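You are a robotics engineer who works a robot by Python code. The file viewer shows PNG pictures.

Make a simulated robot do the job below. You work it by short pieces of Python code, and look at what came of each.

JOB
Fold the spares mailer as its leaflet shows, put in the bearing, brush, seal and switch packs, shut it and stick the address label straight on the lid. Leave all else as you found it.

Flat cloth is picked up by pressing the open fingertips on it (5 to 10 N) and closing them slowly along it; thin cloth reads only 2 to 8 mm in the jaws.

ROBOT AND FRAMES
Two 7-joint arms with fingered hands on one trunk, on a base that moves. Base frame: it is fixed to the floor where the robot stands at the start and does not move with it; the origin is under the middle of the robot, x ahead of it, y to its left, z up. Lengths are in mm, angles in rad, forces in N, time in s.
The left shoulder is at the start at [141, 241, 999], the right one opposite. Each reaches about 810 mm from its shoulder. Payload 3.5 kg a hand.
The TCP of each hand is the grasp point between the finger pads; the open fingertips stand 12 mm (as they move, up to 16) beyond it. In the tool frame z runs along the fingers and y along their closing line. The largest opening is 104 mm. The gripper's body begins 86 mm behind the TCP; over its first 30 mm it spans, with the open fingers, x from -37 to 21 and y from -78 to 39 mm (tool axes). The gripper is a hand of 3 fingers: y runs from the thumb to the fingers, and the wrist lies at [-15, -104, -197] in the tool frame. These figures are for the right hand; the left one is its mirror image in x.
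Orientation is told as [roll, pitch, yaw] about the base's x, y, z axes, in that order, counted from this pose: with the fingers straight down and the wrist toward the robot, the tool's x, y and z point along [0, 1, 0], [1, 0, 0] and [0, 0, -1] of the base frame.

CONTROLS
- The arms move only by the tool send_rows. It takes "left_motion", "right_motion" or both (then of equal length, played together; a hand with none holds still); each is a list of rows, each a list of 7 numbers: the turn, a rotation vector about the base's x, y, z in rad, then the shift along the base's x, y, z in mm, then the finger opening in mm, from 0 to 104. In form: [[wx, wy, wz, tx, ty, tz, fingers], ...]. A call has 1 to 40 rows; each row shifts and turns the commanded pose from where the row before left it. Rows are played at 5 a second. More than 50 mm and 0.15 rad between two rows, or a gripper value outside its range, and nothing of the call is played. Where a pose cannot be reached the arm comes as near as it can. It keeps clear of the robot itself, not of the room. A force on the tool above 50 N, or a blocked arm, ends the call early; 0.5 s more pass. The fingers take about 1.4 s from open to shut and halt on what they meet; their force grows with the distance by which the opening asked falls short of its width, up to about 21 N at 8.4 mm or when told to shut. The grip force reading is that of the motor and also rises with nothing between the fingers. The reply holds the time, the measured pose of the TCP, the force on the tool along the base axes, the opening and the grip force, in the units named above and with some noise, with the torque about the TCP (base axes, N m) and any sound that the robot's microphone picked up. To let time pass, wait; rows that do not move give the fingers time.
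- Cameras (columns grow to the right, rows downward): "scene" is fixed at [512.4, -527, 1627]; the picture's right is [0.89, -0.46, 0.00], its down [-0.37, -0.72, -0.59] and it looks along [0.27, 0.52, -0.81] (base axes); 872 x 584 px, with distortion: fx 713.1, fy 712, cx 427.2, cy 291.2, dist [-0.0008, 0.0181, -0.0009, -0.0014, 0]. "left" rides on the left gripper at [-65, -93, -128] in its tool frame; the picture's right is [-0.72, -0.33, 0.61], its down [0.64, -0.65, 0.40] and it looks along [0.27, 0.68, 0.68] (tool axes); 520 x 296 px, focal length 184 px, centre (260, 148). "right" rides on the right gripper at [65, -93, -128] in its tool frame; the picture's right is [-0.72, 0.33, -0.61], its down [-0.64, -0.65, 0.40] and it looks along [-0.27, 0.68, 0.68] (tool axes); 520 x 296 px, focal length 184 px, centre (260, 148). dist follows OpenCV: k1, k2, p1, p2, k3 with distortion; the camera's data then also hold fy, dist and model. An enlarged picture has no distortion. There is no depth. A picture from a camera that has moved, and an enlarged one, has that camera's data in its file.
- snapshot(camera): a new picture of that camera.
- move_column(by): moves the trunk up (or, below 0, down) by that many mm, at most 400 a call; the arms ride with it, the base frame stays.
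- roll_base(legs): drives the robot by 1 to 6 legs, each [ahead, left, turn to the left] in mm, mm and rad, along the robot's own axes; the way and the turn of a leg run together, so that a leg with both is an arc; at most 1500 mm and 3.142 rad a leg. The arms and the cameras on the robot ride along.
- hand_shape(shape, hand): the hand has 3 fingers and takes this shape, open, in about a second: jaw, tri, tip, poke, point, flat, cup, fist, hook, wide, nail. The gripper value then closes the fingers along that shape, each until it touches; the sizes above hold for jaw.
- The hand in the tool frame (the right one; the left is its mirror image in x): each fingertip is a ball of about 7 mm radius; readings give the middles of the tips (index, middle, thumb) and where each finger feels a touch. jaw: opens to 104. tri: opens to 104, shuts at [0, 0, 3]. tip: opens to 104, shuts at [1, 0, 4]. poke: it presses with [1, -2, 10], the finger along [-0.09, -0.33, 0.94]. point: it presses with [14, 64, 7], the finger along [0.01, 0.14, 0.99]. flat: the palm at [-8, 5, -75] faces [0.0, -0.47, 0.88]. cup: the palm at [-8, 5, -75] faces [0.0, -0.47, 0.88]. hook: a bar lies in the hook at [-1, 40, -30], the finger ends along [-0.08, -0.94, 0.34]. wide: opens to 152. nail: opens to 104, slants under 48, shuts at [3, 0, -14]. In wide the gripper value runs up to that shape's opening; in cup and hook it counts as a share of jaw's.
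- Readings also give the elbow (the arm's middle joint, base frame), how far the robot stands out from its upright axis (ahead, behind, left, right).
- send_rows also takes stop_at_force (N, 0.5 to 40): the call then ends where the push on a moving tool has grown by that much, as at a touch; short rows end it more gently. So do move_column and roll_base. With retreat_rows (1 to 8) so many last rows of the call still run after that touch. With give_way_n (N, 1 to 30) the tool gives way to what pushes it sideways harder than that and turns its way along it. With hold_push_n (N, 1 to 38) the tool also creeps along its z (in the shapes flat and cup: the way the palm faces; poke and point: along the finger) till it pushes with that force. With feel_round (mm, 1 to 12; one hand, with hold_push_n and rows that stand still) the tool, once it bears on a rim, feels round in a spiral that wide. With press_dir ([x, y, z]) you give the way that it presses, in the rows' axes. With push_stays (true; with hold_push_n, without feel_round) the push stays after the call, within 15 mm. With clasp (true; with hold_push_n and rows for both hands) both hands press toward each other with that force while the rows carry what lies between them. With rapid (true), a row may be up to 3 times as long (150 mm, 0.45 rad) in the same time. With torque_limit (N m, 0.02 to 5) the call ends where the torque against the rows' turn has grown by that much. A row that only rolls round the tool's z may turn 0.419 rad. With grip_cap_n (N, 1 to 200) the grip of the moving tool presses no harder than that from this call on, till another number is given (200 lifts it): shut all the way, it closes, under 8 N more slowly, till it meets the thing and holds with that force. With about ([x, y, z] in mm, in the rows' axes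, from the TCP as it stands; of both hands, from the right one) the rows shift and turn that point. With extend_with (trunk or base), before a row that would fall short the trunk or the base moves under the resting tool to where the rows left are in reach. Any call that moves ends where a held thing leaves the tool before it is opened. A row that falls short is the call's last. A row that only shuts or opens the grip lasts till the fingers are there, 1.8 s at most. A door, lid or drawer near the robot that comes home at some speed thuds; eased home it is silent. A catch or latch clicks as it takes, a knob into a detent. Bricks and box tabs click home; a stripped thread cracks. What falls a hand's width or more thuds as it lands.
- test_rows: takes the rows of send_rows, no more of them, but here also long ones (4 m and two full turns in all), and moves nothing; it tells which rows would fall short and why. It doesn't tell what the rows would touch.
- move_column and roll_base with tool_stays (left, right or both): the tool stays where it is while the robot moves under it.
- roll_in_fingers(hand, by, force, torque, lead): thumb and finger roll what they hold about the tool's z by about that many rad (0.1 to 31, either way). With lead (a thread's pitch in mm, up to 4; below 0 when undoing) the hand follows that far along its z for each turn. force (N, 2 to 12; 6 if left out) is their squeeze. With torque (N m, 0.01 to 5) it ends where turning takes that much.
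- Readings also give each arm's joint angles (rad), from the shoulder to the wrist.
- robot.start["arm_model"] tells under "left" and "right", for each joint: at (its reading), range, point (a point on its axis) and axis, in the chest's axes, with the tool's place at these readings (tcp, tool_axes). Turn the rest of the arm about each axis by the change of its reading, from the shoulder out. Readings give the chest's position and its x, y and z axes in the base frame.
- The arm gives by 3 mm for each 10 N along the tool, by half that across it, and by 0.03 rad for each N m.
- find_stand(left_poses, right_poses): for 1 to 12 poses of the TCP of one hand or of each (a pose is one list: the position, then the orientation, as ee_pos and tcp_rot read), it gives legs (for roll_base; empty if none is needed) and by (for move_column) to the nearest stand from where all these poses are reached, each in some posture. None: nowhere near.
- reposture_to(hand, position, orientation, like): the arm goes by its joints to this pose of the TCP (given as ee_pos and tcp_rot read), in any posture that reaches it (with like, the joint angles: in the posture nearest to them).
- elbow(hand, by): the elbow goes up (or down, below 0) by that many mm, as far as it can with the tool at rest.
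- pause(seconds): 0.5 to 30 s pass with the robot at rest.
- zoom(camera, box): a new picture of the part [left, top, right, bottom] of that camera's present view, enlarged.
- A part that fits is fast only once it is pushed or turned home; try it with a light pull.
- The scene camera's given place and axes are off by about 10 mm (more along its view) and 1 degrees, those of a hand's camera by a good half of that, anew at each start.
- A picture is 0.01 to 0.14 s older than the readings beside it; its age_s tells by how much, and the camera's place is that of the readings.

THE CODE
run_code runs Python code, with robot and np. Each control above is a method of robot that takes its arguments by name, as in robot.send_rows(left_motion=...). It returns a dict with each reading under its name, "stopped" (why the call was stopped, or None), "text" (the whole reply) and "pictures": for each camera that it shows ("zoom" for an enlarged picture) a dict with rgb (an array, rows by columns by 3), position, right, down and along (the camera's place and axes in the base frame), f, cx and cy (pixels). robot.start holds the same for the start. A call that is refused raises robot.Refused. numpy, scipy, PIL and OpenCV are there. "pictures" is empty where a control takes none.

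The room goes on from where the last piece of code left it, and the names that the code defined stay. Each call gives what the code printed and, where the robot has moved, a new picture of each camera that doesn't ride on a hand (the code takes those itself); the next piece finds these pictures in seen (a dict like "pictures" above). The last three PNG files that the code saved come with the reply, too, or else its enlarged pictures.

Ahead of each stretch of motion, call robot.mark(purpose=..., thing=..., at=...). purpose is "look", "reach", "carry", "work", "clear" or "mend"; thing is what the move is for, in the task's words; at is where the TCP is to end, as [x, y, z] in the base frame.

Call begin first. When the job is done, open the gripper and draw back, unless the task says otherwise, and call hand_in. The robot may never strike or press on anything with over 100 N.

Request:
begin()

```text
The code runs in /workdir/runs/start0.
time: 0.0
left_ee_pos: [437.8, 226.7, 1015.1]
left_tcp_rot: [0.0, 0.0, -0.001]
left_wrist_force: [-0.4, 0.0, 0.0]
left_torque: [-0.01, 0.0, -0.01]
left_width: 103.6
left_grip_force: 0.0
left_shape: jaw
left_fingertips: [[-6.0, 58.1, 2.6], [11.3, 58.8, 3.9], [-1.1, -58.8, 2.3]]
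left_joint angles: [2.122, 0.951, -0.834, 2.314, 1.632, -2.011, 1.283]
left_elbow: [327.3, 472.0, 1057.8]
right_ee_pos: [487.9, -218.2, 1070.9]
right_tcp_rot: [0.0, 0.0, 0.001]
right_wrist_force: [0.1, -0.3, 0.5]
right_torque: [-0.02, 0.02, 0.01]
right_width: 103.6
right_grip_force: 0.1
right_shape: jaw
right_fingertips: [[5.6, 58.3, 2.6], [-10.7, 58.4, 4.2], [0.7, -58.8, 2.1]]
right_joint angles: [2.269, 0.826, -0.956, 1.995, 1.545, -2.011, 1.101]
right_elbow: [343.5, -445.9, 1091.0]
trunk travel left (down, up): [-100.0, 654.0]
robot x, y, heading: [2.5, 4.0, 0.002]
stands out: [565.0, 240.0, 546.0, 521.0]
chest position: [122.6, 0.6, 1005.6]
chest axes: [[0.9405, 0.0, -0.3397], [0.0, 1.0, 0.0], [0.3397, 0.0, 0.9405]]
at 0 s; pictures: scene
```

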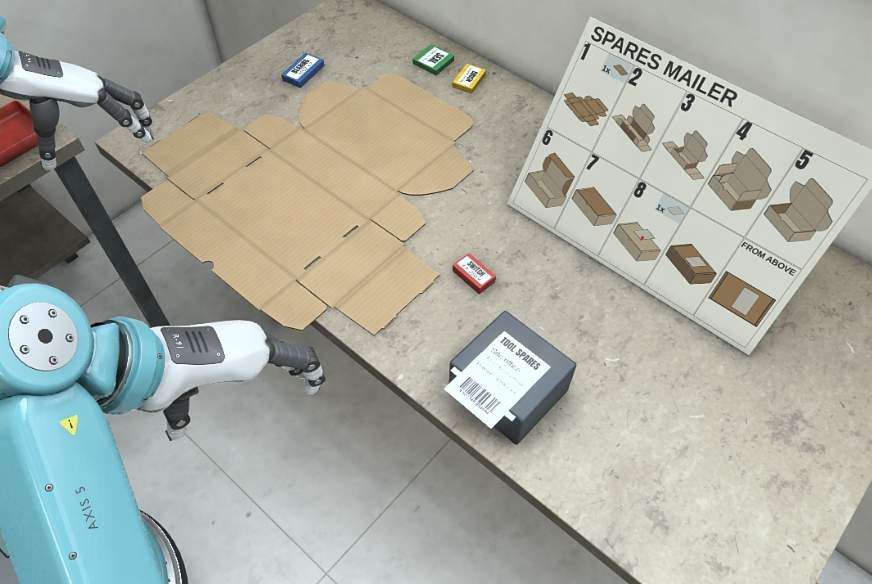

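```python
from PIL import Image
import json
print({k:(v if k not in('pictures','text') else None) for k,v in robot.start.items()})
s=robot.start['pictures']['scene']
print({k:v for k,v in s.items() if k!='rgb'})
def sv(p,n):
    Image.fromarray(np.asarray(p['rgb']).astype('uint8')).save(n)
z=robot.zoom(camera='scene',box=[500,10,872,360]); sv(z['pictures']['zoom'],'a.png')
print({k:v for k,v in z['pictures']['zoom'].items() if k!='rgb'}, z['pictures']['zoom']['rgb'].shape)
z=robot.zoom(camera='scene',box=[120,40,500,350]); sv(z['pictures']['zoom'],'b.png')
z=robot.zoom(camera='scene',box=[420,240,600,460]); sv(z['pictures']['zoom'],'c.png')
```

```text
{'stopped': None, 'text': None, 'time': 0.0, 'left_ee_pos': [437.8, 226.7, 1015.1], 'left_tcp_rot': [0.0, 0.0, -0.001], 'left_wrist_force': [-0.4, 0.0, 0.0], 'left_torque': [-0.01, 0.0, -0.01], 'left_width': 103.6, 'left_grip_force': 0.0, 'left_shape': 'jaw', 'left_fingertips': [[-6.0, 58.1, 2.6], [11.3, 58.8, 3.9], [-1.1, -58.8, 2.3]], 'left_joint angles': [2.122, 0.951, -0.834, 2.314, 1.632, -2.011, 1.283], 'left_elbow': [327.3, 472.0, 1057.8], 'right_ee_pos': [487.9, -218.2, 1070.9], 'right_tcp_rot': [0.0, 0.0, 0.001], 'right_wrist_force': [0.1, -0.3, 0.5], 'right_torque': [-0.02, 0.02, 0.01], 'right_width': 103.6, 'right_grip_force': 0.1, 'right_shape': 'jaw', 'right_fingertips': [[5.6, 58.3, 2.6], [-10.7, 58.4, 4.2], [0.7, -58.8, 2.1]], 'right_joint angles': [2.269, 0.826, -0.956, 1.995, 1.545, -2.011, 1.101], 'right_elbow': [343.5, -445.9, 1091.0], 'trunk travel left (down, up)': [-100.0, 654.0], 'robot x, y, heading': [2.5, 4.0, 0.002], 'stands out': [565.0, 240.0, 546.0, 521.0], 'chest position': [122.6, 0.6, 1005.6], 'chest axes': [[0.9405, 0.0, -0.3397], [0.0, 1.0, 0.0], [0.3397, 0.0, 0.9405]], 'pictures': None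, 'arm_model': {'left': {'at': [2.12284, 0.95086, -0.83514, 2.31413, 1.63118, -2.0101, 1.28317], 'range': [[-1.15192, 2.96706], [-0.40143, 2.56563], [-2.56563, 2.56563], [0.03491, 2.51327], [-2.86234, 2.86234], [-2.00713, 2.00713], [-3.00197, 3.00197]], 'point': [[20.0, 173.5, 0.0], [20.0, 240.5, 0.0], [64.8, 314.2, 27.6], [173.8, 473.6, 117.4], [168.2, 405.1, 181.0], [127.4, 240.8, 265.7], [173.5, 240.8, 235.6]], 'axis': [[0.0, -1.0, 0.0], [-0.5245, 0.0, 0.8514], [-0.4946, -0.8139, -0.3047], [0.8539, -0.3899, -0.3447], [0.2157, 0.8679, -0.4474], [-0.5242, -0.2837, -0.8029], [-0.8373, -0.0001, 0.5467]], 'slides': [False, False, False, False, False, False, False], 'tcp': [292.6, 225.8, 115.6], 'tool_axes': [[0.0, 1.0, 0.0001], [0.9405, 0.0, 0.3397], [0.3397, 0.0001, -0.9405]]}, 'right': {'at': [2.2691, 0.82572, -0.95609, 1.99561, 1.54514, -2.00992, 1.10218], 'range': [[-1.15192, 2.96706], [-0.40143, 2.56563], [-2.56563, 2.56563], [0.03491, 2.51327], [-2.86234, 2.86234], [-2.00713, 2.00713], [-3.00197, 3.00197]], 'point': [[20.0, -173.5, 0.0], [20.0, -240.5, 0.0], [67.0, -307.0, 39.4], [179.2, -446.3, 155.2], [182.0, -387.0, 227.6], [156.9, -234.1, 336.4], [202.9, -234.1, 306.4]], 'axis': [[0.0, -1.0, 0.0], [0.6429, 0.0, -0.7659], [0.5193, -0.7351, 0.4359], [-0.8499, -0.391, 0.3532], [-0.1328, 0.8076, 0.5746], [0.4879, -0.4513, 0.7472], [0.8373, 0.0001, -0.5467]], 'slides': [False, False, False, False, False, False, False], 'tcp': [322.1, -219.0, 186.4], 'tool_axes': [[-0.0003, 1.0, -0.0002], [0.9405, 0.0003, 0.3397], [0.3397, -0.0001, -0.9405]]}}}
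{'position': array([ 512.4, -527. , 1627. ]), 'right': array([ 0.8859, -0.4639,  0.    ]), 'down': array([-0.3749, -0.7159, -0.5889]), 'along': array([ 0.2732,  0.5217, -0.8082]), 'f': 713.1, 'cx': 427.2, 'cy': 291.2, 'fy': 712.0, 'dist': array([-0.0008,  0.0181, -0.0009, -0.0014,  0.    ]), 'model': 'radial', 'age_s': 0.082}
{'position': array([ 512.4, -527. , 1627. ]), 'right': array([ 0.8859, -0.4639,  0.    ]), 'down': array([-0.3749, -0.7159, -0.5889]), 'along': array([ 0.2732,  0.5217, -0.8082]), 'f': 1187.3, 'cx': 130.3, 'cy': 468.3, 'age_s': 0.082} (583, 872, 3)
at 0 s; pictures: a.png, b.png, c.png
```

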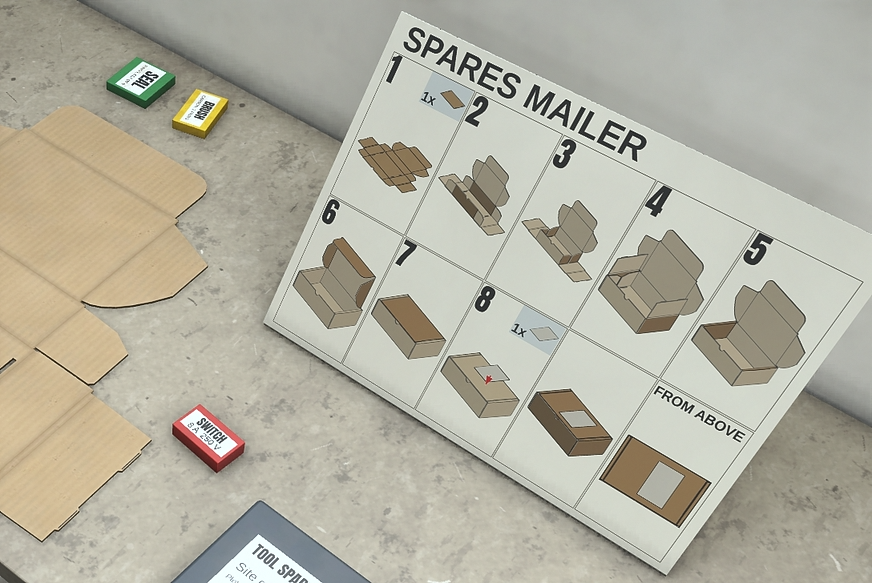

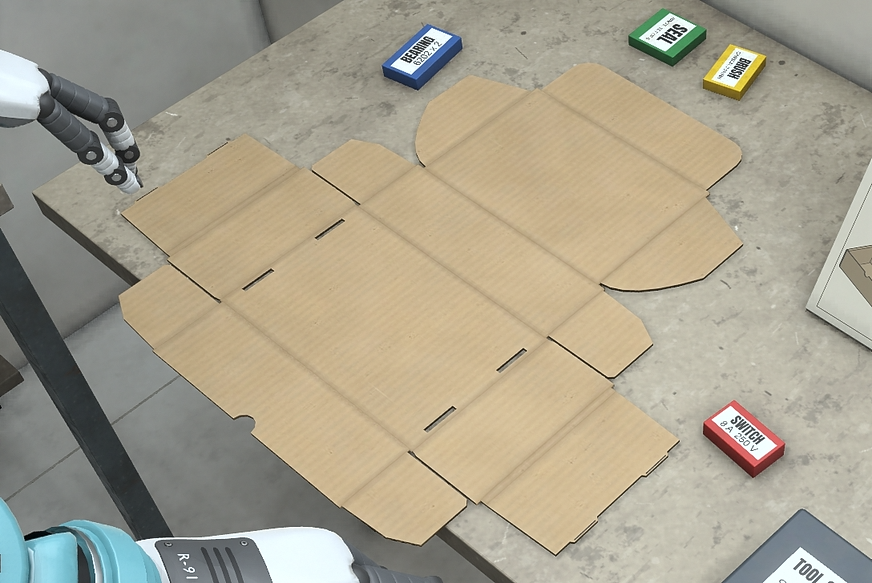

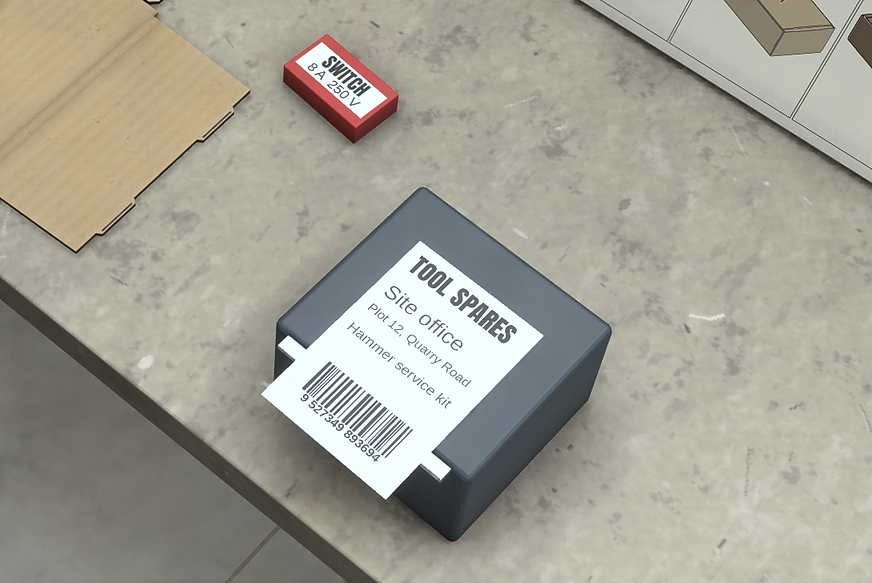

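```python
z=robot.zoom(camera='scene',box=[555,60,715,190]); sv(z['pictures']['zoom'],'a.png')
z=robot.zoom(camera='scene',box=[690,130,850,255]); sv(z['pictures']['zoom'],'b.png')
z=robot.zoom(camera='scene',box=[510,135,690,275]); sv(z['pictures']['zoom'],'c.png')
```

```text
at 0 s; pictures: a.png, b.png, c.png
```

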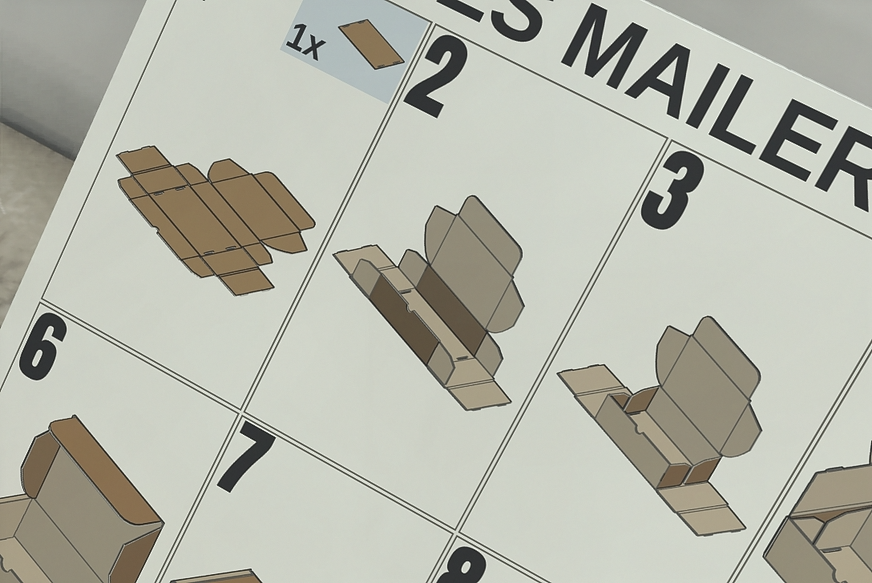

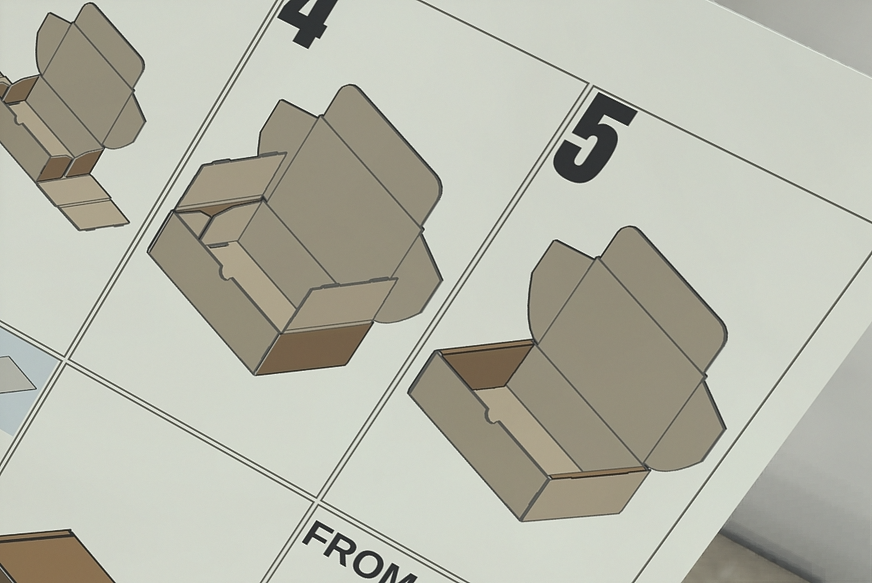

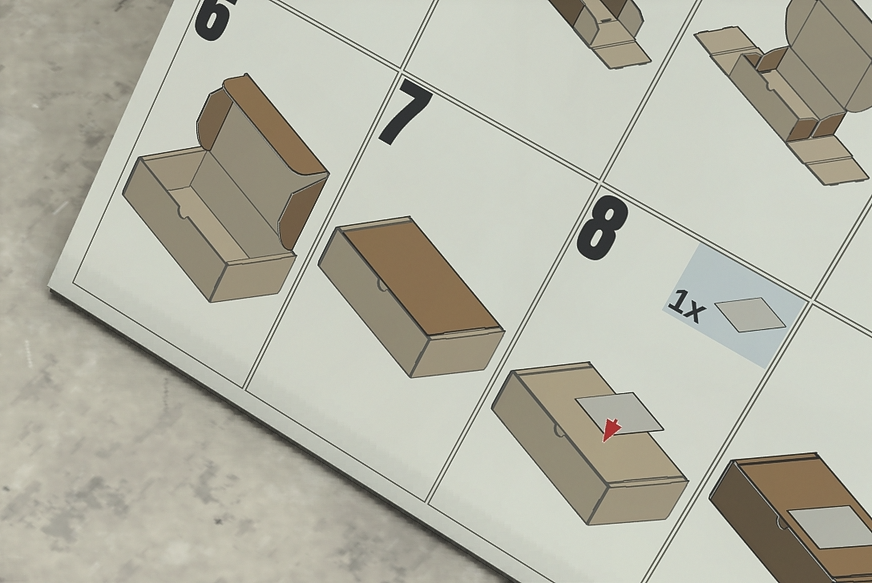

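```python
z=robot.zoom(camera='scene',box=[650,225,810,345]); sv(z['pictures']['zoom'],'a.png')
L=robot.snapshot(camera='left')['pictures']['left']; R=robot.snapshot(camera='right')['pictures']['right']
for p,n in((L,'b.png'),(R,'c.png')):
    Image.fromarray(p['rgb']).resize((1040,592),Image.LANCZOS).save(n)
    print({k:v for k,v in p.items() if k!='rgb'})
```

```text
{'position': array([ 343.9,  161.9, 1143.4]), 'right': array([-0.3244, -0.7199, -0.6137]), 'down': array([-0.6525,  0.64  , -0.4058]), 'along': array([ 0.6849,  0.2688, -0.6773]), 'f': 184.4, 'cx': 260.0, 'cy': 148.0, 'age_s': 0.062}
{'position': array([ 396.2, -153.5, 1201.2]), 'right': array([ 0.3267, -0.7194,  0.613 ]), 'down': array([-0.6527, -0.6408, -0.4041]), 'along': array([ 0.6836, -0.2681, -0.6788]), 'f': 184.4, 'cx': 260.0, 'cy': 148.0, 'age_s': 0.096}
at 0 s; pictures: a.png, b.png, c.png
```

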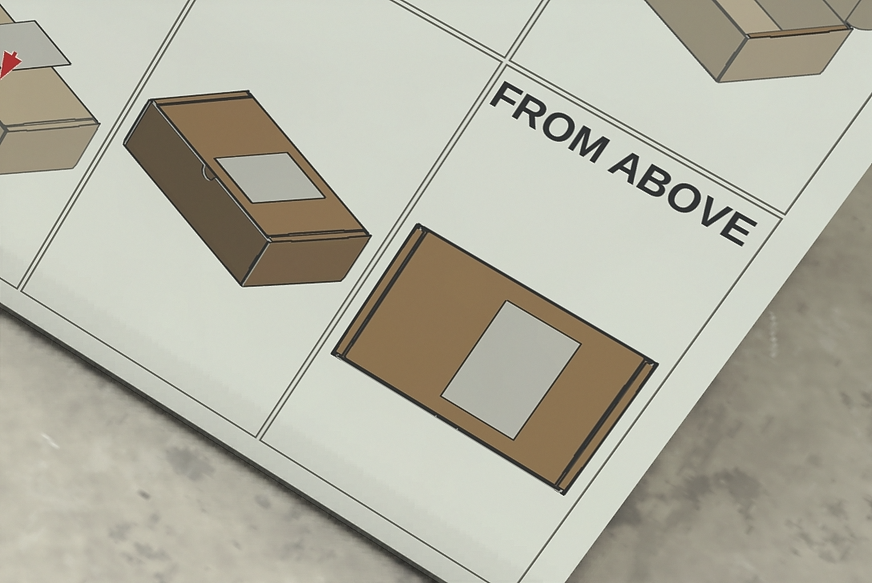

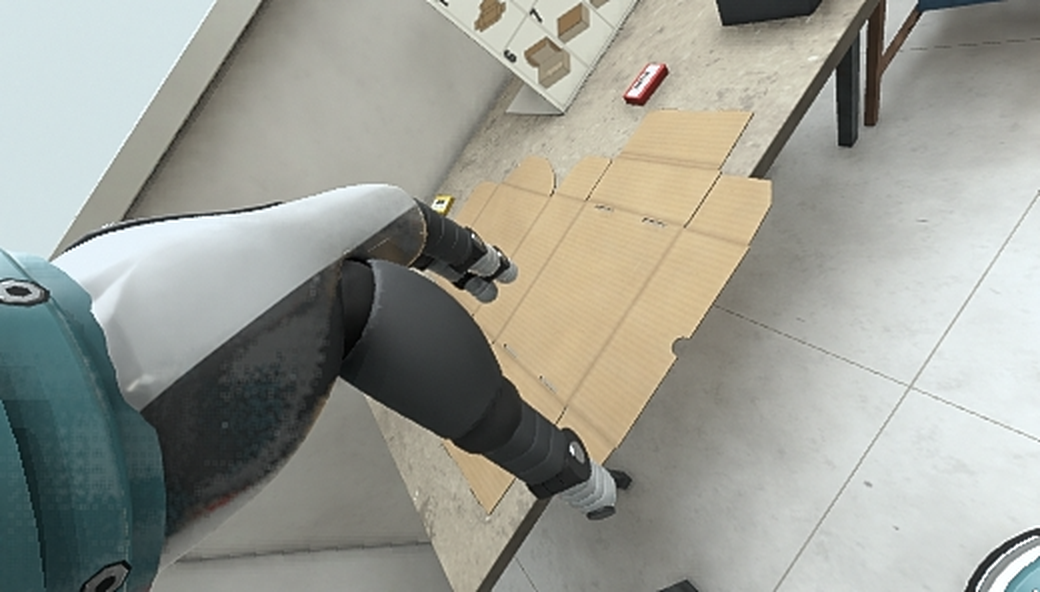

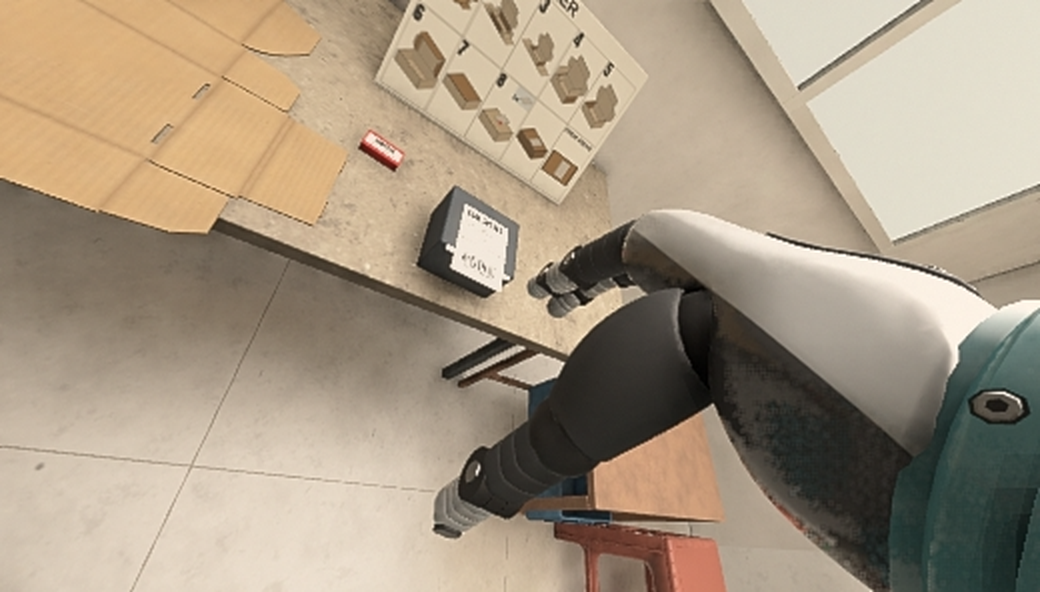

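```python
import cv2
def ray(p,u,v):
    if 'dist' in p:
        K=np.array([[p['f'],0,p['cx']],[0,p['fy'],p['cy']],[0,0,1.]])
        x,y=cv2.undistortPoints(np.array([[[u,v]]],float),K,np.array(p['dist']))[0,0]
    else:
        x=(u-p['cx'])/p['f']; y=(v-p['cy'])/p.get('fy',p['f'])
    d=np.array(p['along'])+x*np.array(p['right'])+y*np.array(p['down'])
    return np.array(p['position'],float),d/np.linalg.norm(d)
def onz(p,u,v,z):
    o,d=ray(p,u,v); return o+d*(z-o[2])/d[2]
def proj(p,X):
    X=np.array(X,float)-p['position']; a=X@p['along']
    return np.array([p['cx']+p['f']*(X@p['right'])/a, p['cy']+p.get('fy',p['f'])*(X@p['down'])/a])
def tri(obs):
    A=np.zeros((3,3));b=np.zeros(3);rs=[ray(*o) for o in obs]
    for o,d in rs:
        M=np.eye(3)-np.outer(d,d);A+=M;b+=M@o
    X=np.linalg.solve(A,b)
    return X,[float(np.linalg.norm(np.cross(X-o,d))) for o,d in rs]
def Z(cam,box,n=None):
    p=robot.zoom(camera=cam,box=[int(b) for b in box])['pictures']['zoom']
    if n: sv(p,n)
    return p
np.set_printoptions(precision=1,suppress=True)
zs=Z('scene',[270,190,450,345],'a.png')
zl=Z('left',[260,40,400,140],'b.png')
zr=Z('right',[50,10,220,125],'c.png')
print(zs['rgb'].shape,zl['rgb'].shape,zr['rgb'].shape)
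```

```text
(583, 872, 3) (296, 520, 3) (296, 520, 3)
at 0 s; pictures: a.png, b.png, c.png
```

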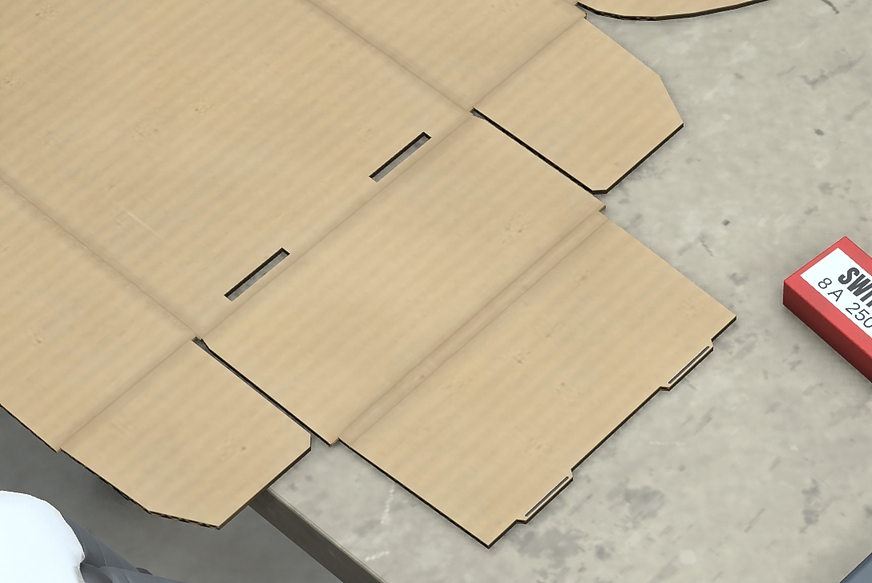

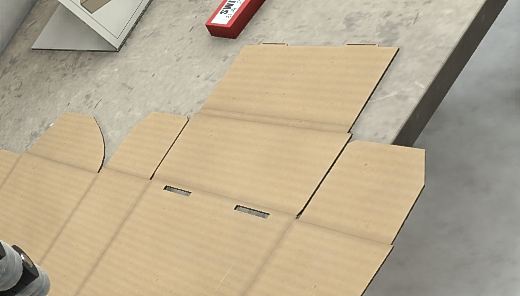

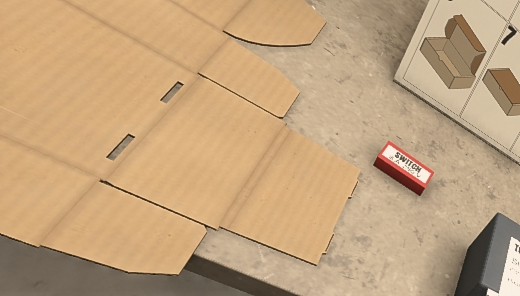

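```python
pts={'innerFront':((489,545),(399,47),(319,264)),
'innerBack':((736,317),(246,44),(360,174)),
'slotF':((257,274),(252,211),(121,146)),
'slotB':((400,156),(177,190),(172,92)),
'baseFR':((197,338),(298,217),(102,181)),
'baseBR':((474,110),(151,179),(199,73)),
'earFtip':((219,526),(425,149),(179,274))}
for k,(a,b,c) in pts.items():
    print(k,tri([(zs,*a),(zl,*b),(zr,*c)]), tri([(zl,*b),(zr,*c)])[0], tri([(zs,*a),(zl,*b)])[0],tri([(zs,*a),(zr,*c)])[0])
```

```text
innerFront (array([677.7, -38.4, 796.1]), [19.64301899078594, 9.658652762815516, 10.187413782955746]) [669.1 -43.5 793.7] [680.2 -36.4 801. ] [687.8 -29.2 783.1]
innerBack (array([807.5,  11.1, 793.2]), [20.806096025971048, 8.553159324387003, 13.977634205407552]) [793.1   5.5 794.3] [810.4  11.9 800.9] [824.5  27.1 771.1]
slotF (array([650.5, 117.3, 794.5]), [20.56155174784988, 11.123940968533008, 10.219450298667574]) [638.6 110.4 795.7] [653.5 117.5 799.7] [669.  149.4 757.8]
slotB (array([726.5, 147.2, 792.9]), [20.183590441076245, 10.90499079068788, 10.782241473452371]) [711.9 139.  796. ] [729.3 146.8 798.7] [747.7 179.7 759. ]
baseFR (array([617.2,  98.6, 795. ]), [21.21485258832455, 10.851683780690713, 10.865884704631645]) [606.4  92.2 794.7] [620.4  99.4 800.4] [633.8 129.3 757.6]
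baseBR (array([764.8, 157.4, 791. ]), [19.773518424823866, 11.431672722426958, 10.031684427579187]) [748.8 148.7 794.9] [767.3 156.7 796.5] [786.5 188.4 760.3]
earFtip (array([592.4,  14.9, 796.8]), [20.432348697980846, 9.74749158992741, 10.853477787849961]) [583.7   9.7 794.2] [595.6  16.9 801.8] [602.9  29.9 775.3]
at 0 s; pictures: none, as the robot has not moved
```

```python
zs2=Z('scene',[130,95,310,240],'a.png')
zs3=Z('scene',[270,45,490,225],'b.png')
zs4=Z('scene',[140,320,340,450],'c.png')
```

```text
at 0 s; pictures: a.png, b.png, c.png
```

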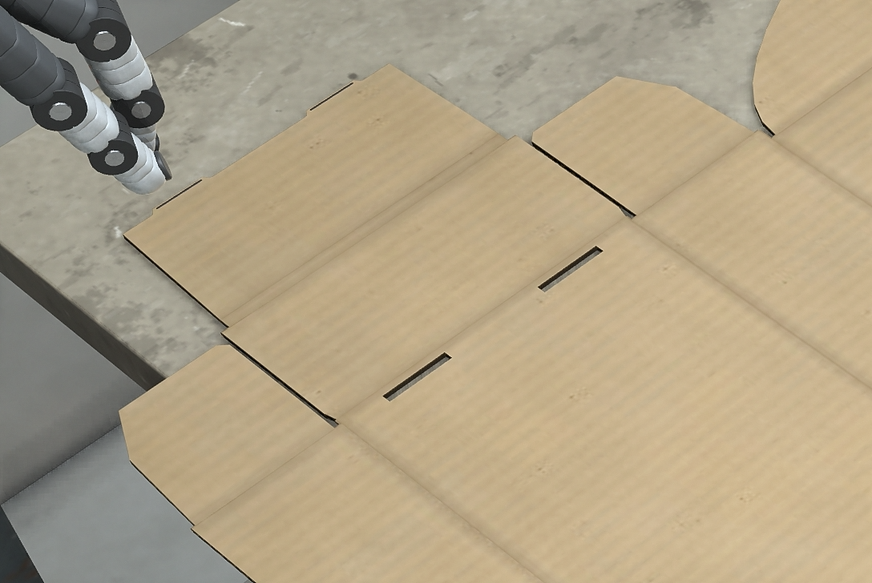

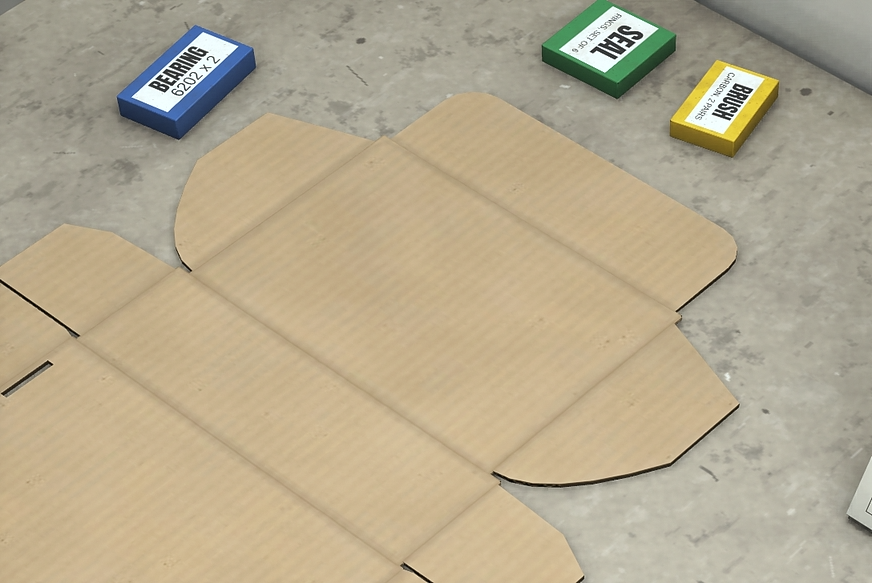

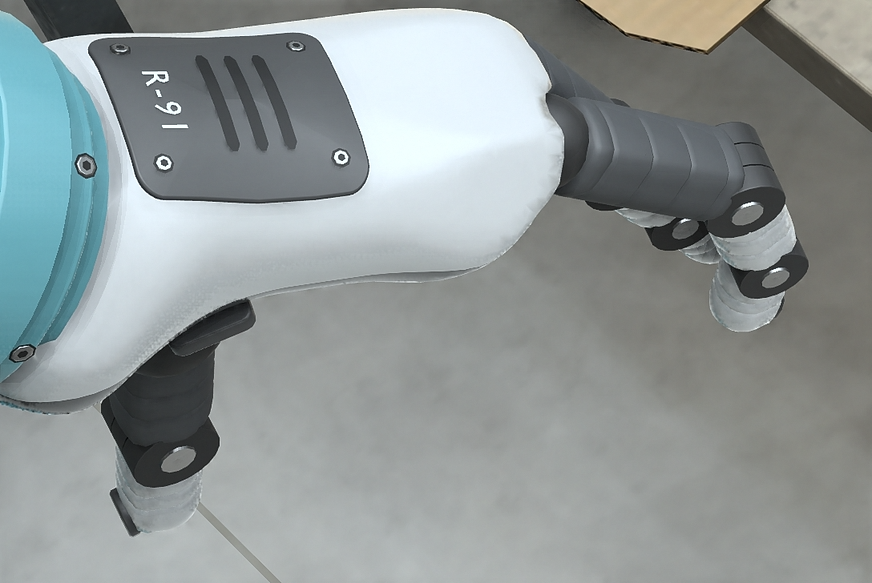

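```python
zs5=Z('scene',[10,80,170,185],'a.png')
zl2=Z('left',[190,140,380,270]); Image.fromarray(zl2['rgb']).resize((1040,592),Image.LANCZOS).save('b.png')
zr2=Z('right',[200,110,360,280]); Image.fromarray(zr2['rgb']).resize((1040,592),Image.LANCZOS).save('c.png')
```

```text
at 0 s; pictures: a.png, b.png, c.png
```

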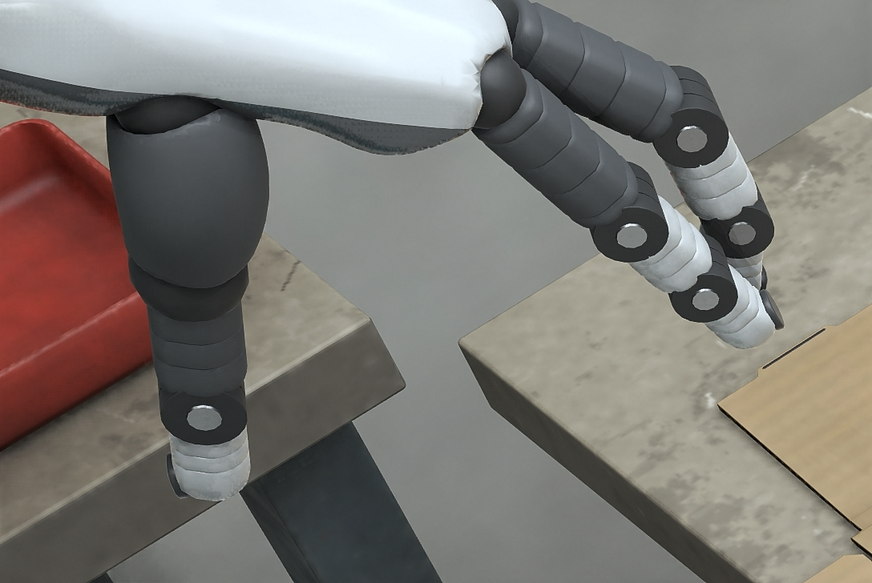

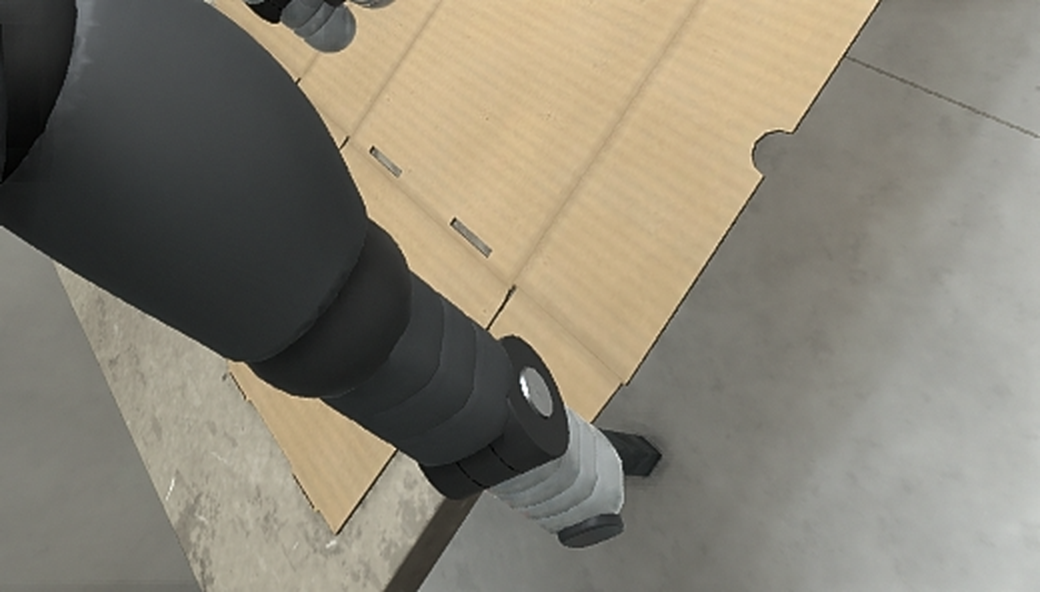

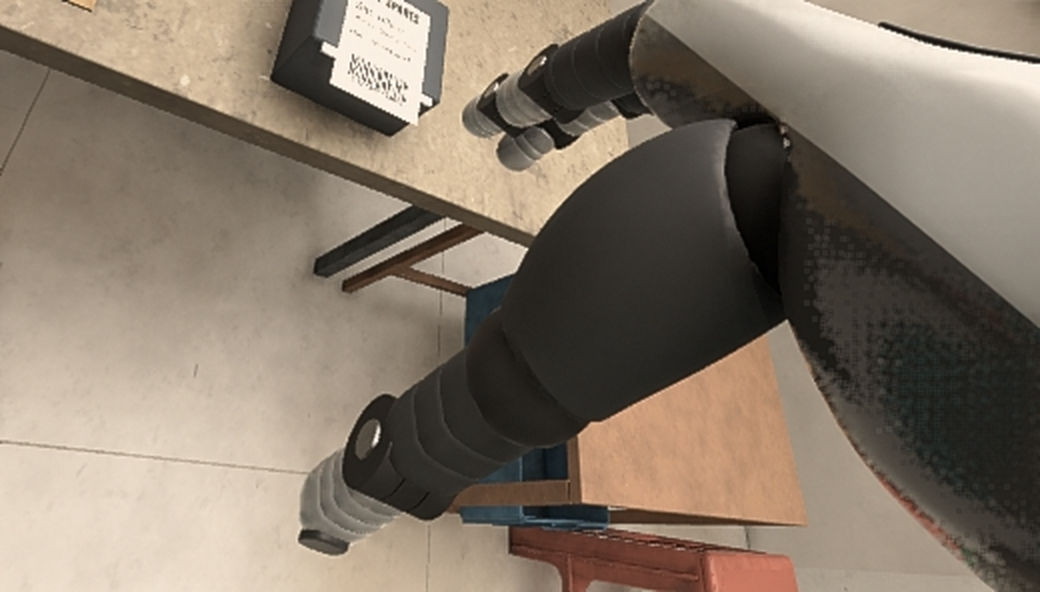

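```python
from scipy.optimize import least_squares
from scipy.spatial.transform import Rotation as Rot
S0=robot.start['pictures']['scene']
def corr(p,c):
    # c: 6 (dt mm, rotvec) in camera axes
    M=np.array([p['right'],p['down'],p['along']],float).T
    U,_,Vt=np.linalg.svd(M);M=U@Vt
    M2=M@Rot.from_rotvec(c[3:]).as_matrix()
    q=dict(p);q['position']=np.array(p['position'])+M@c[:3];q['right'],q['down'],q['along']=M2.T
    return q
obs=[] # (cam,pic,uv,name,sigma px)
for k,(a,b,c) in pts.items():
    obs+= [('scene',zs,a,k,2),('left',zl,b,k,1.5),('right',zr,c,k,1.5)]
obs+=[('scene',zs2,(417,377),'slotLF',2),('left',zl2,(471/2,237/2),'slotLF',1.5),
('scene',zs2,(570,268),'slotLB',2),('left',zl2,(386/2,161/2),'slotLB',1.5),
('scene',zs2,(338,424),'baseFL',2),('left',zl2,(513/2,288/2),'baseFL',1.5),
('scene',zs2,(124,235),'innerLF',2),('left',zl2,(335/2,534/2),'innerLF',1.5),
('scene',zs2,(191,529),'frontL',2),('left',zl2,(627/2,385/2),'frontL',1.5),
('scene',zs,(58,451),'frontR',2),('left',zl,(393,246),'frontR',1.5),('right',zr,(39,246),'frontR',1.5),
('scene',zs3,(739,404),'dustR',2),('left',zl,(66,112),'dustR',2),('right',zr,(326,22),'dustR',1.5),
('scene',zs3,(493,472),'lidR',2),('left',zl,(99,172),'lidR',2),('right',zr,(224,31),'lidR',1.5),
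]
known={'Li':(495.9,220.7,1012.5),'Lt':(379,225.6,1012.8),'Rm':(546.3,-228.9,1066.7),'Rt':(429.1,-217.5,1068.8),'Ri':(546.2,-212.6,1068.3),'Lm':(496.6,238,1011.2)}
obs+=[('scene',zs5,(747,322),'Li',10),('scene',zs5,(208,472),'Lt',10),('scene',zs4,(745,300),'Rm',10),('scene',zs4,(159,497),'Rt',10),
('right',zr2,(484/2,117/2),'Ri',4),('right',zr2,(518/2,150/2),'Rm',4),('right',zr2,(330/2,515/2),'Rt',6),('left',zl2,(328/2,27/2),'Lm',4),('left',zl2,(590/2,505/2),'Lt',8)]
names=sorted({o[3] for o in obs}-set(known))
cams=['scene','left','right']
def unpack(x):
    C={c:x[6*i:6*i+6]*np.array([1,1,1,.001,.001,.001]) for i,c in enumerate(cams)}
    P={n:x[19+3*i:22+3*i] for i,n in enumerate(names)};P.update({k:np.array(v) for k,v in known.items()})
    return C,x[18],P
def res(x):
    C,zt,P=unpack(x);r=[]
    for c,p,uv,n,s in obs: r+=list((proj(corr(p,C[c]),P[n])-uv)/s)
    for c in cams:
        k=1 if c=='scene' else .55
        r+=list(C[c][:3]/(np.array([7,7,14])*k))+list(C[c][3:]/(.012*k))
    for n in names: r.append((P[n][2]-zt)/(0.7 if n[:4] in('slot','base') else 3))
    return np.array(r)
x0=np.concatenate([np.zeros(18),[795]]+[onz(*[(o[1],*o[2]) for o in obs if o[3]==n][0],795) for n in names])
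sol=least_squares(res,x0);CAL,zt,P=unpack(sol.x)
print(sol.cost,zt,np.sqrt(np.linalg.inv(sol.jac.T@sol.jac).diagonal())[18:22])
for c in cams: print(c,CAL[c][:3],np.degrees(CAL[c][3:]).round(2).tolist())
for n in names: print(n,P[n])
for c,p,uv,n,s in obs:
    if n in known: print(c,n,proj(corr(p,CAL[c]),P[n])-uv)
```

```text
12.612659633085743 787.0573340705765 [3.2 3.1 2.4 3.3]
scene [ -0.6   5.8 -10.6] [-1.08, -0.52, -0.36]
left [-3.5  1.7  2.6] [-0.36, -0.02, 0.19]
right [-1.4 -0.9  1.5] [0.26, 0.15, -0.08]
baseBR [756.3 155.  787. ]
baseFL [525.9 317.4 786.9]
baseFR [611.9  97.5 787. ]
dustR [951.7 174.5 786.8]
earFtip [588.5  13.5 786.4]
frontL [460.  290.1 787. ]
frontR [546.5  73.5 785.4]
innerBack [803.2  10.4 786.5]
innerFront [674.3 -40.  786.6]
innerLF [477.2 459.9 787.8]
lidR [820.4 188.8 787.5]
slotB [719.3 145.6 787.2]
slotF [644.6 116.1 787.1]
slotLB [636.4 356.7 787.2]
slotLF [561.6 326.9 787.1]
scene Li [-9.5 -4.2]
scene Lt [-2.  -0.1]
scene Rm [1.4 3. ]
scene Rt [0.9 1.4]
right Ri [0.1 0.9]
right Rm [-1.1  1.2]
right Rt [ 1.3 -3.8]
left Lm [0.2 4.2]
left Lt [-4.  -9.4]
at 0 s; pictures: none, as the robot has not moved
```

```python
def cz(cam,box,n=None): return corr(Z(cam,box,n),CAL[cam])
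def topview(ps,z,x0,x1,y0,y1,sc,name,grid=50):
    W=int((y1-y0)*sc);H=int((x1-x0)*sc)
    yy=y1-(np.arange(W)+.5)/sc;xx=x1-(np.arange(H)+.5)/sc
    X,Y=np.meshgrid(xx,yy,indexing='ij');out=np.zeros((H,W,3),np.uint8)
    for p in ps:
        D=np.stack([X,Y,np.full_like(X,z)],-1)-p['position'];a=D@p['along']
        u=p['cx']+p['f']*(D@p['right'])/a;v=p['cy']+p.get('fy',p['f'])*(D@p['down'])/a
        im=cv2.remap(np.ascontiguousarray(p['rgb']),u.astype('f4'),v.astype('f4'),cv2.INTER_LINEAR)
        m=(u>1)&(v>1)&(u<p['rgb'].shape[1]-2)&(v<p['rgb'].shape[0]-2)&(a>0);out[m]=im[m]
    if grid:
        o=out.copy()
        for x in range(int(np.ceil(x0/grid))*grid,int(x1),grid):
            r=int((x1-x)*sc);cv2.line(o,(0,r),(W,r),(0,0,255),1);cv2.putText(out,str(x),(2,r-2),0,.4,(255,0,0),1)
        for y in range(int(np.ceil(y0/grid))*grid,int(y1),grid):
            c=int((y1-y)*sc);cv2.line(o,(c,0),(c,H),(0,0,255),1);cv2.putText(out,str(y),(c+2,12),0,.4,(255,0,0),1)
        out=cv2.addWeighted(o,.25,out,.75,0)
    Image.fromarray(out).save(name);return out
full=cz('scene',[0,0,872,584]);mid=cz('scene',[120,30,520,350])
cs=[corr(p,CAL['scene']) for p in (zs,zs2,zs3)]
topview([full,mid]+cs,787,400,1150,-450,700,1.1,'a.png')
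topview([full,mid]+cs,787,430,1050,-80,580,1.6,'b.png');
```

```text
at 0 s; pictures: a.png, b.png
```

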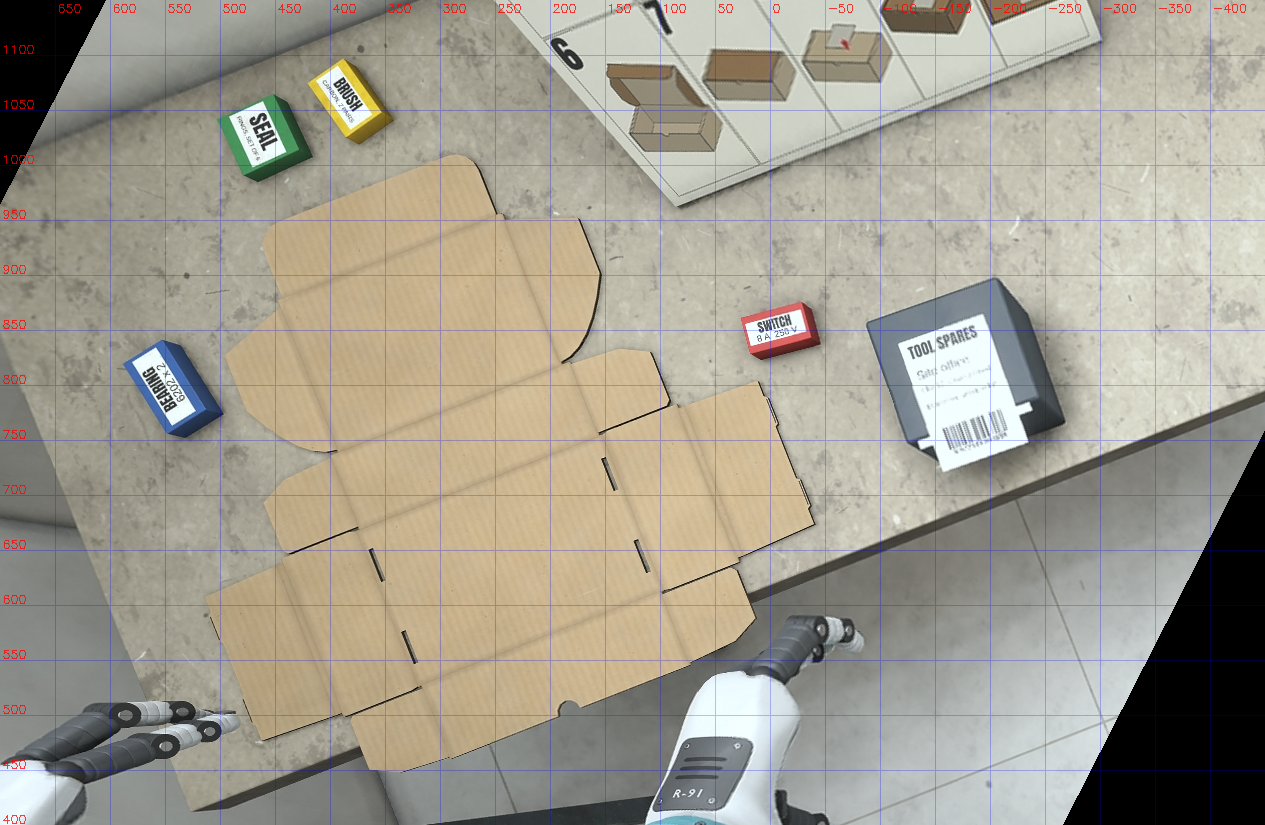

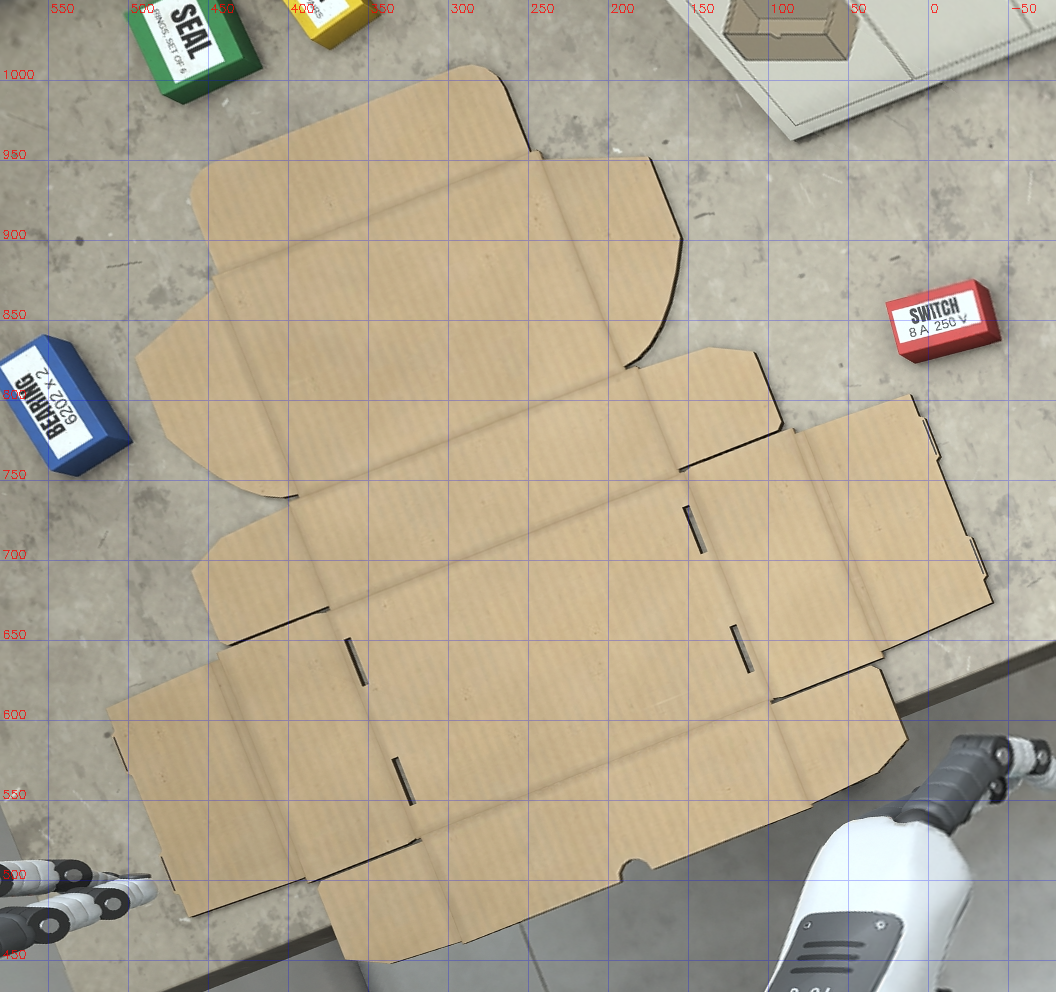

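```python
d1=P['slotLF']+P['slotLB']-P['slotF']-P['slotB'];TH=np.arctan2(d1[1],d1[0])-np.pi/2
O=(P['slotLF']+P['slotLB']+P['slotF']+P['slotB'])/4
print(np.degrees(TH),O)
def Rz(a): return Rot.from_rotvec([0,0,a]).as_matrix()
RW=Rz(TH);OW=np.array([O[0],O[1],787.])
def W2B(p): return OW+RW@np.array(p,float)
def B2W(p): return RW.T@(np.array(p,float)-OW)
def inW(p):
    q=dict(p);q['position']=B2W(p['position'])
    for k in('right','down','along'): q[k]=RW.T@np.array(p[k])
    return q
ps=[inW(p) for p in [full,mid]+cs]
topview(ps,0,-170,390,-290,290,2,'a.png',grid=20)
topview(ps,0,-250,550,-650,450,1.1,'b.png',grid=50)
for n in names: print(n,B2W(P[n]))
print(B2W([0,0,0]))
```

```text
21.47259688886081 [640.5 236.4 787.2]
baseBR [  78.1 -118.1   -0. ]
baseFL [-76.9 117.3  -0.1]
baseFR [ -77.4 -118.8   -0. ]
dustR [ 267.  -171.5   -0.2]
earFtip [-130.  -188.4   -0.6]
frontL [-148.3  116.1   -0. ]
frontR [-147.1 -117.1   -1.6]
innerBack [  68.7 -269.8   -0.5]
innerFront [ -69.6 -269.6   -0.4]
innerLF [-70.1 267.8   0.8]
lidR [ 150.  -110.2    0.5]
slotB [  40.1 -113.3    0.2]
slotF [ -40.1 -113.4    0.1]
slotLB [ 40.2 113.5   0.2]
slotLF [-40.2 113.1   0.1]
[-682.5   14.5 -787. ]
at 0 s; pictures: a.png, b.png
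```

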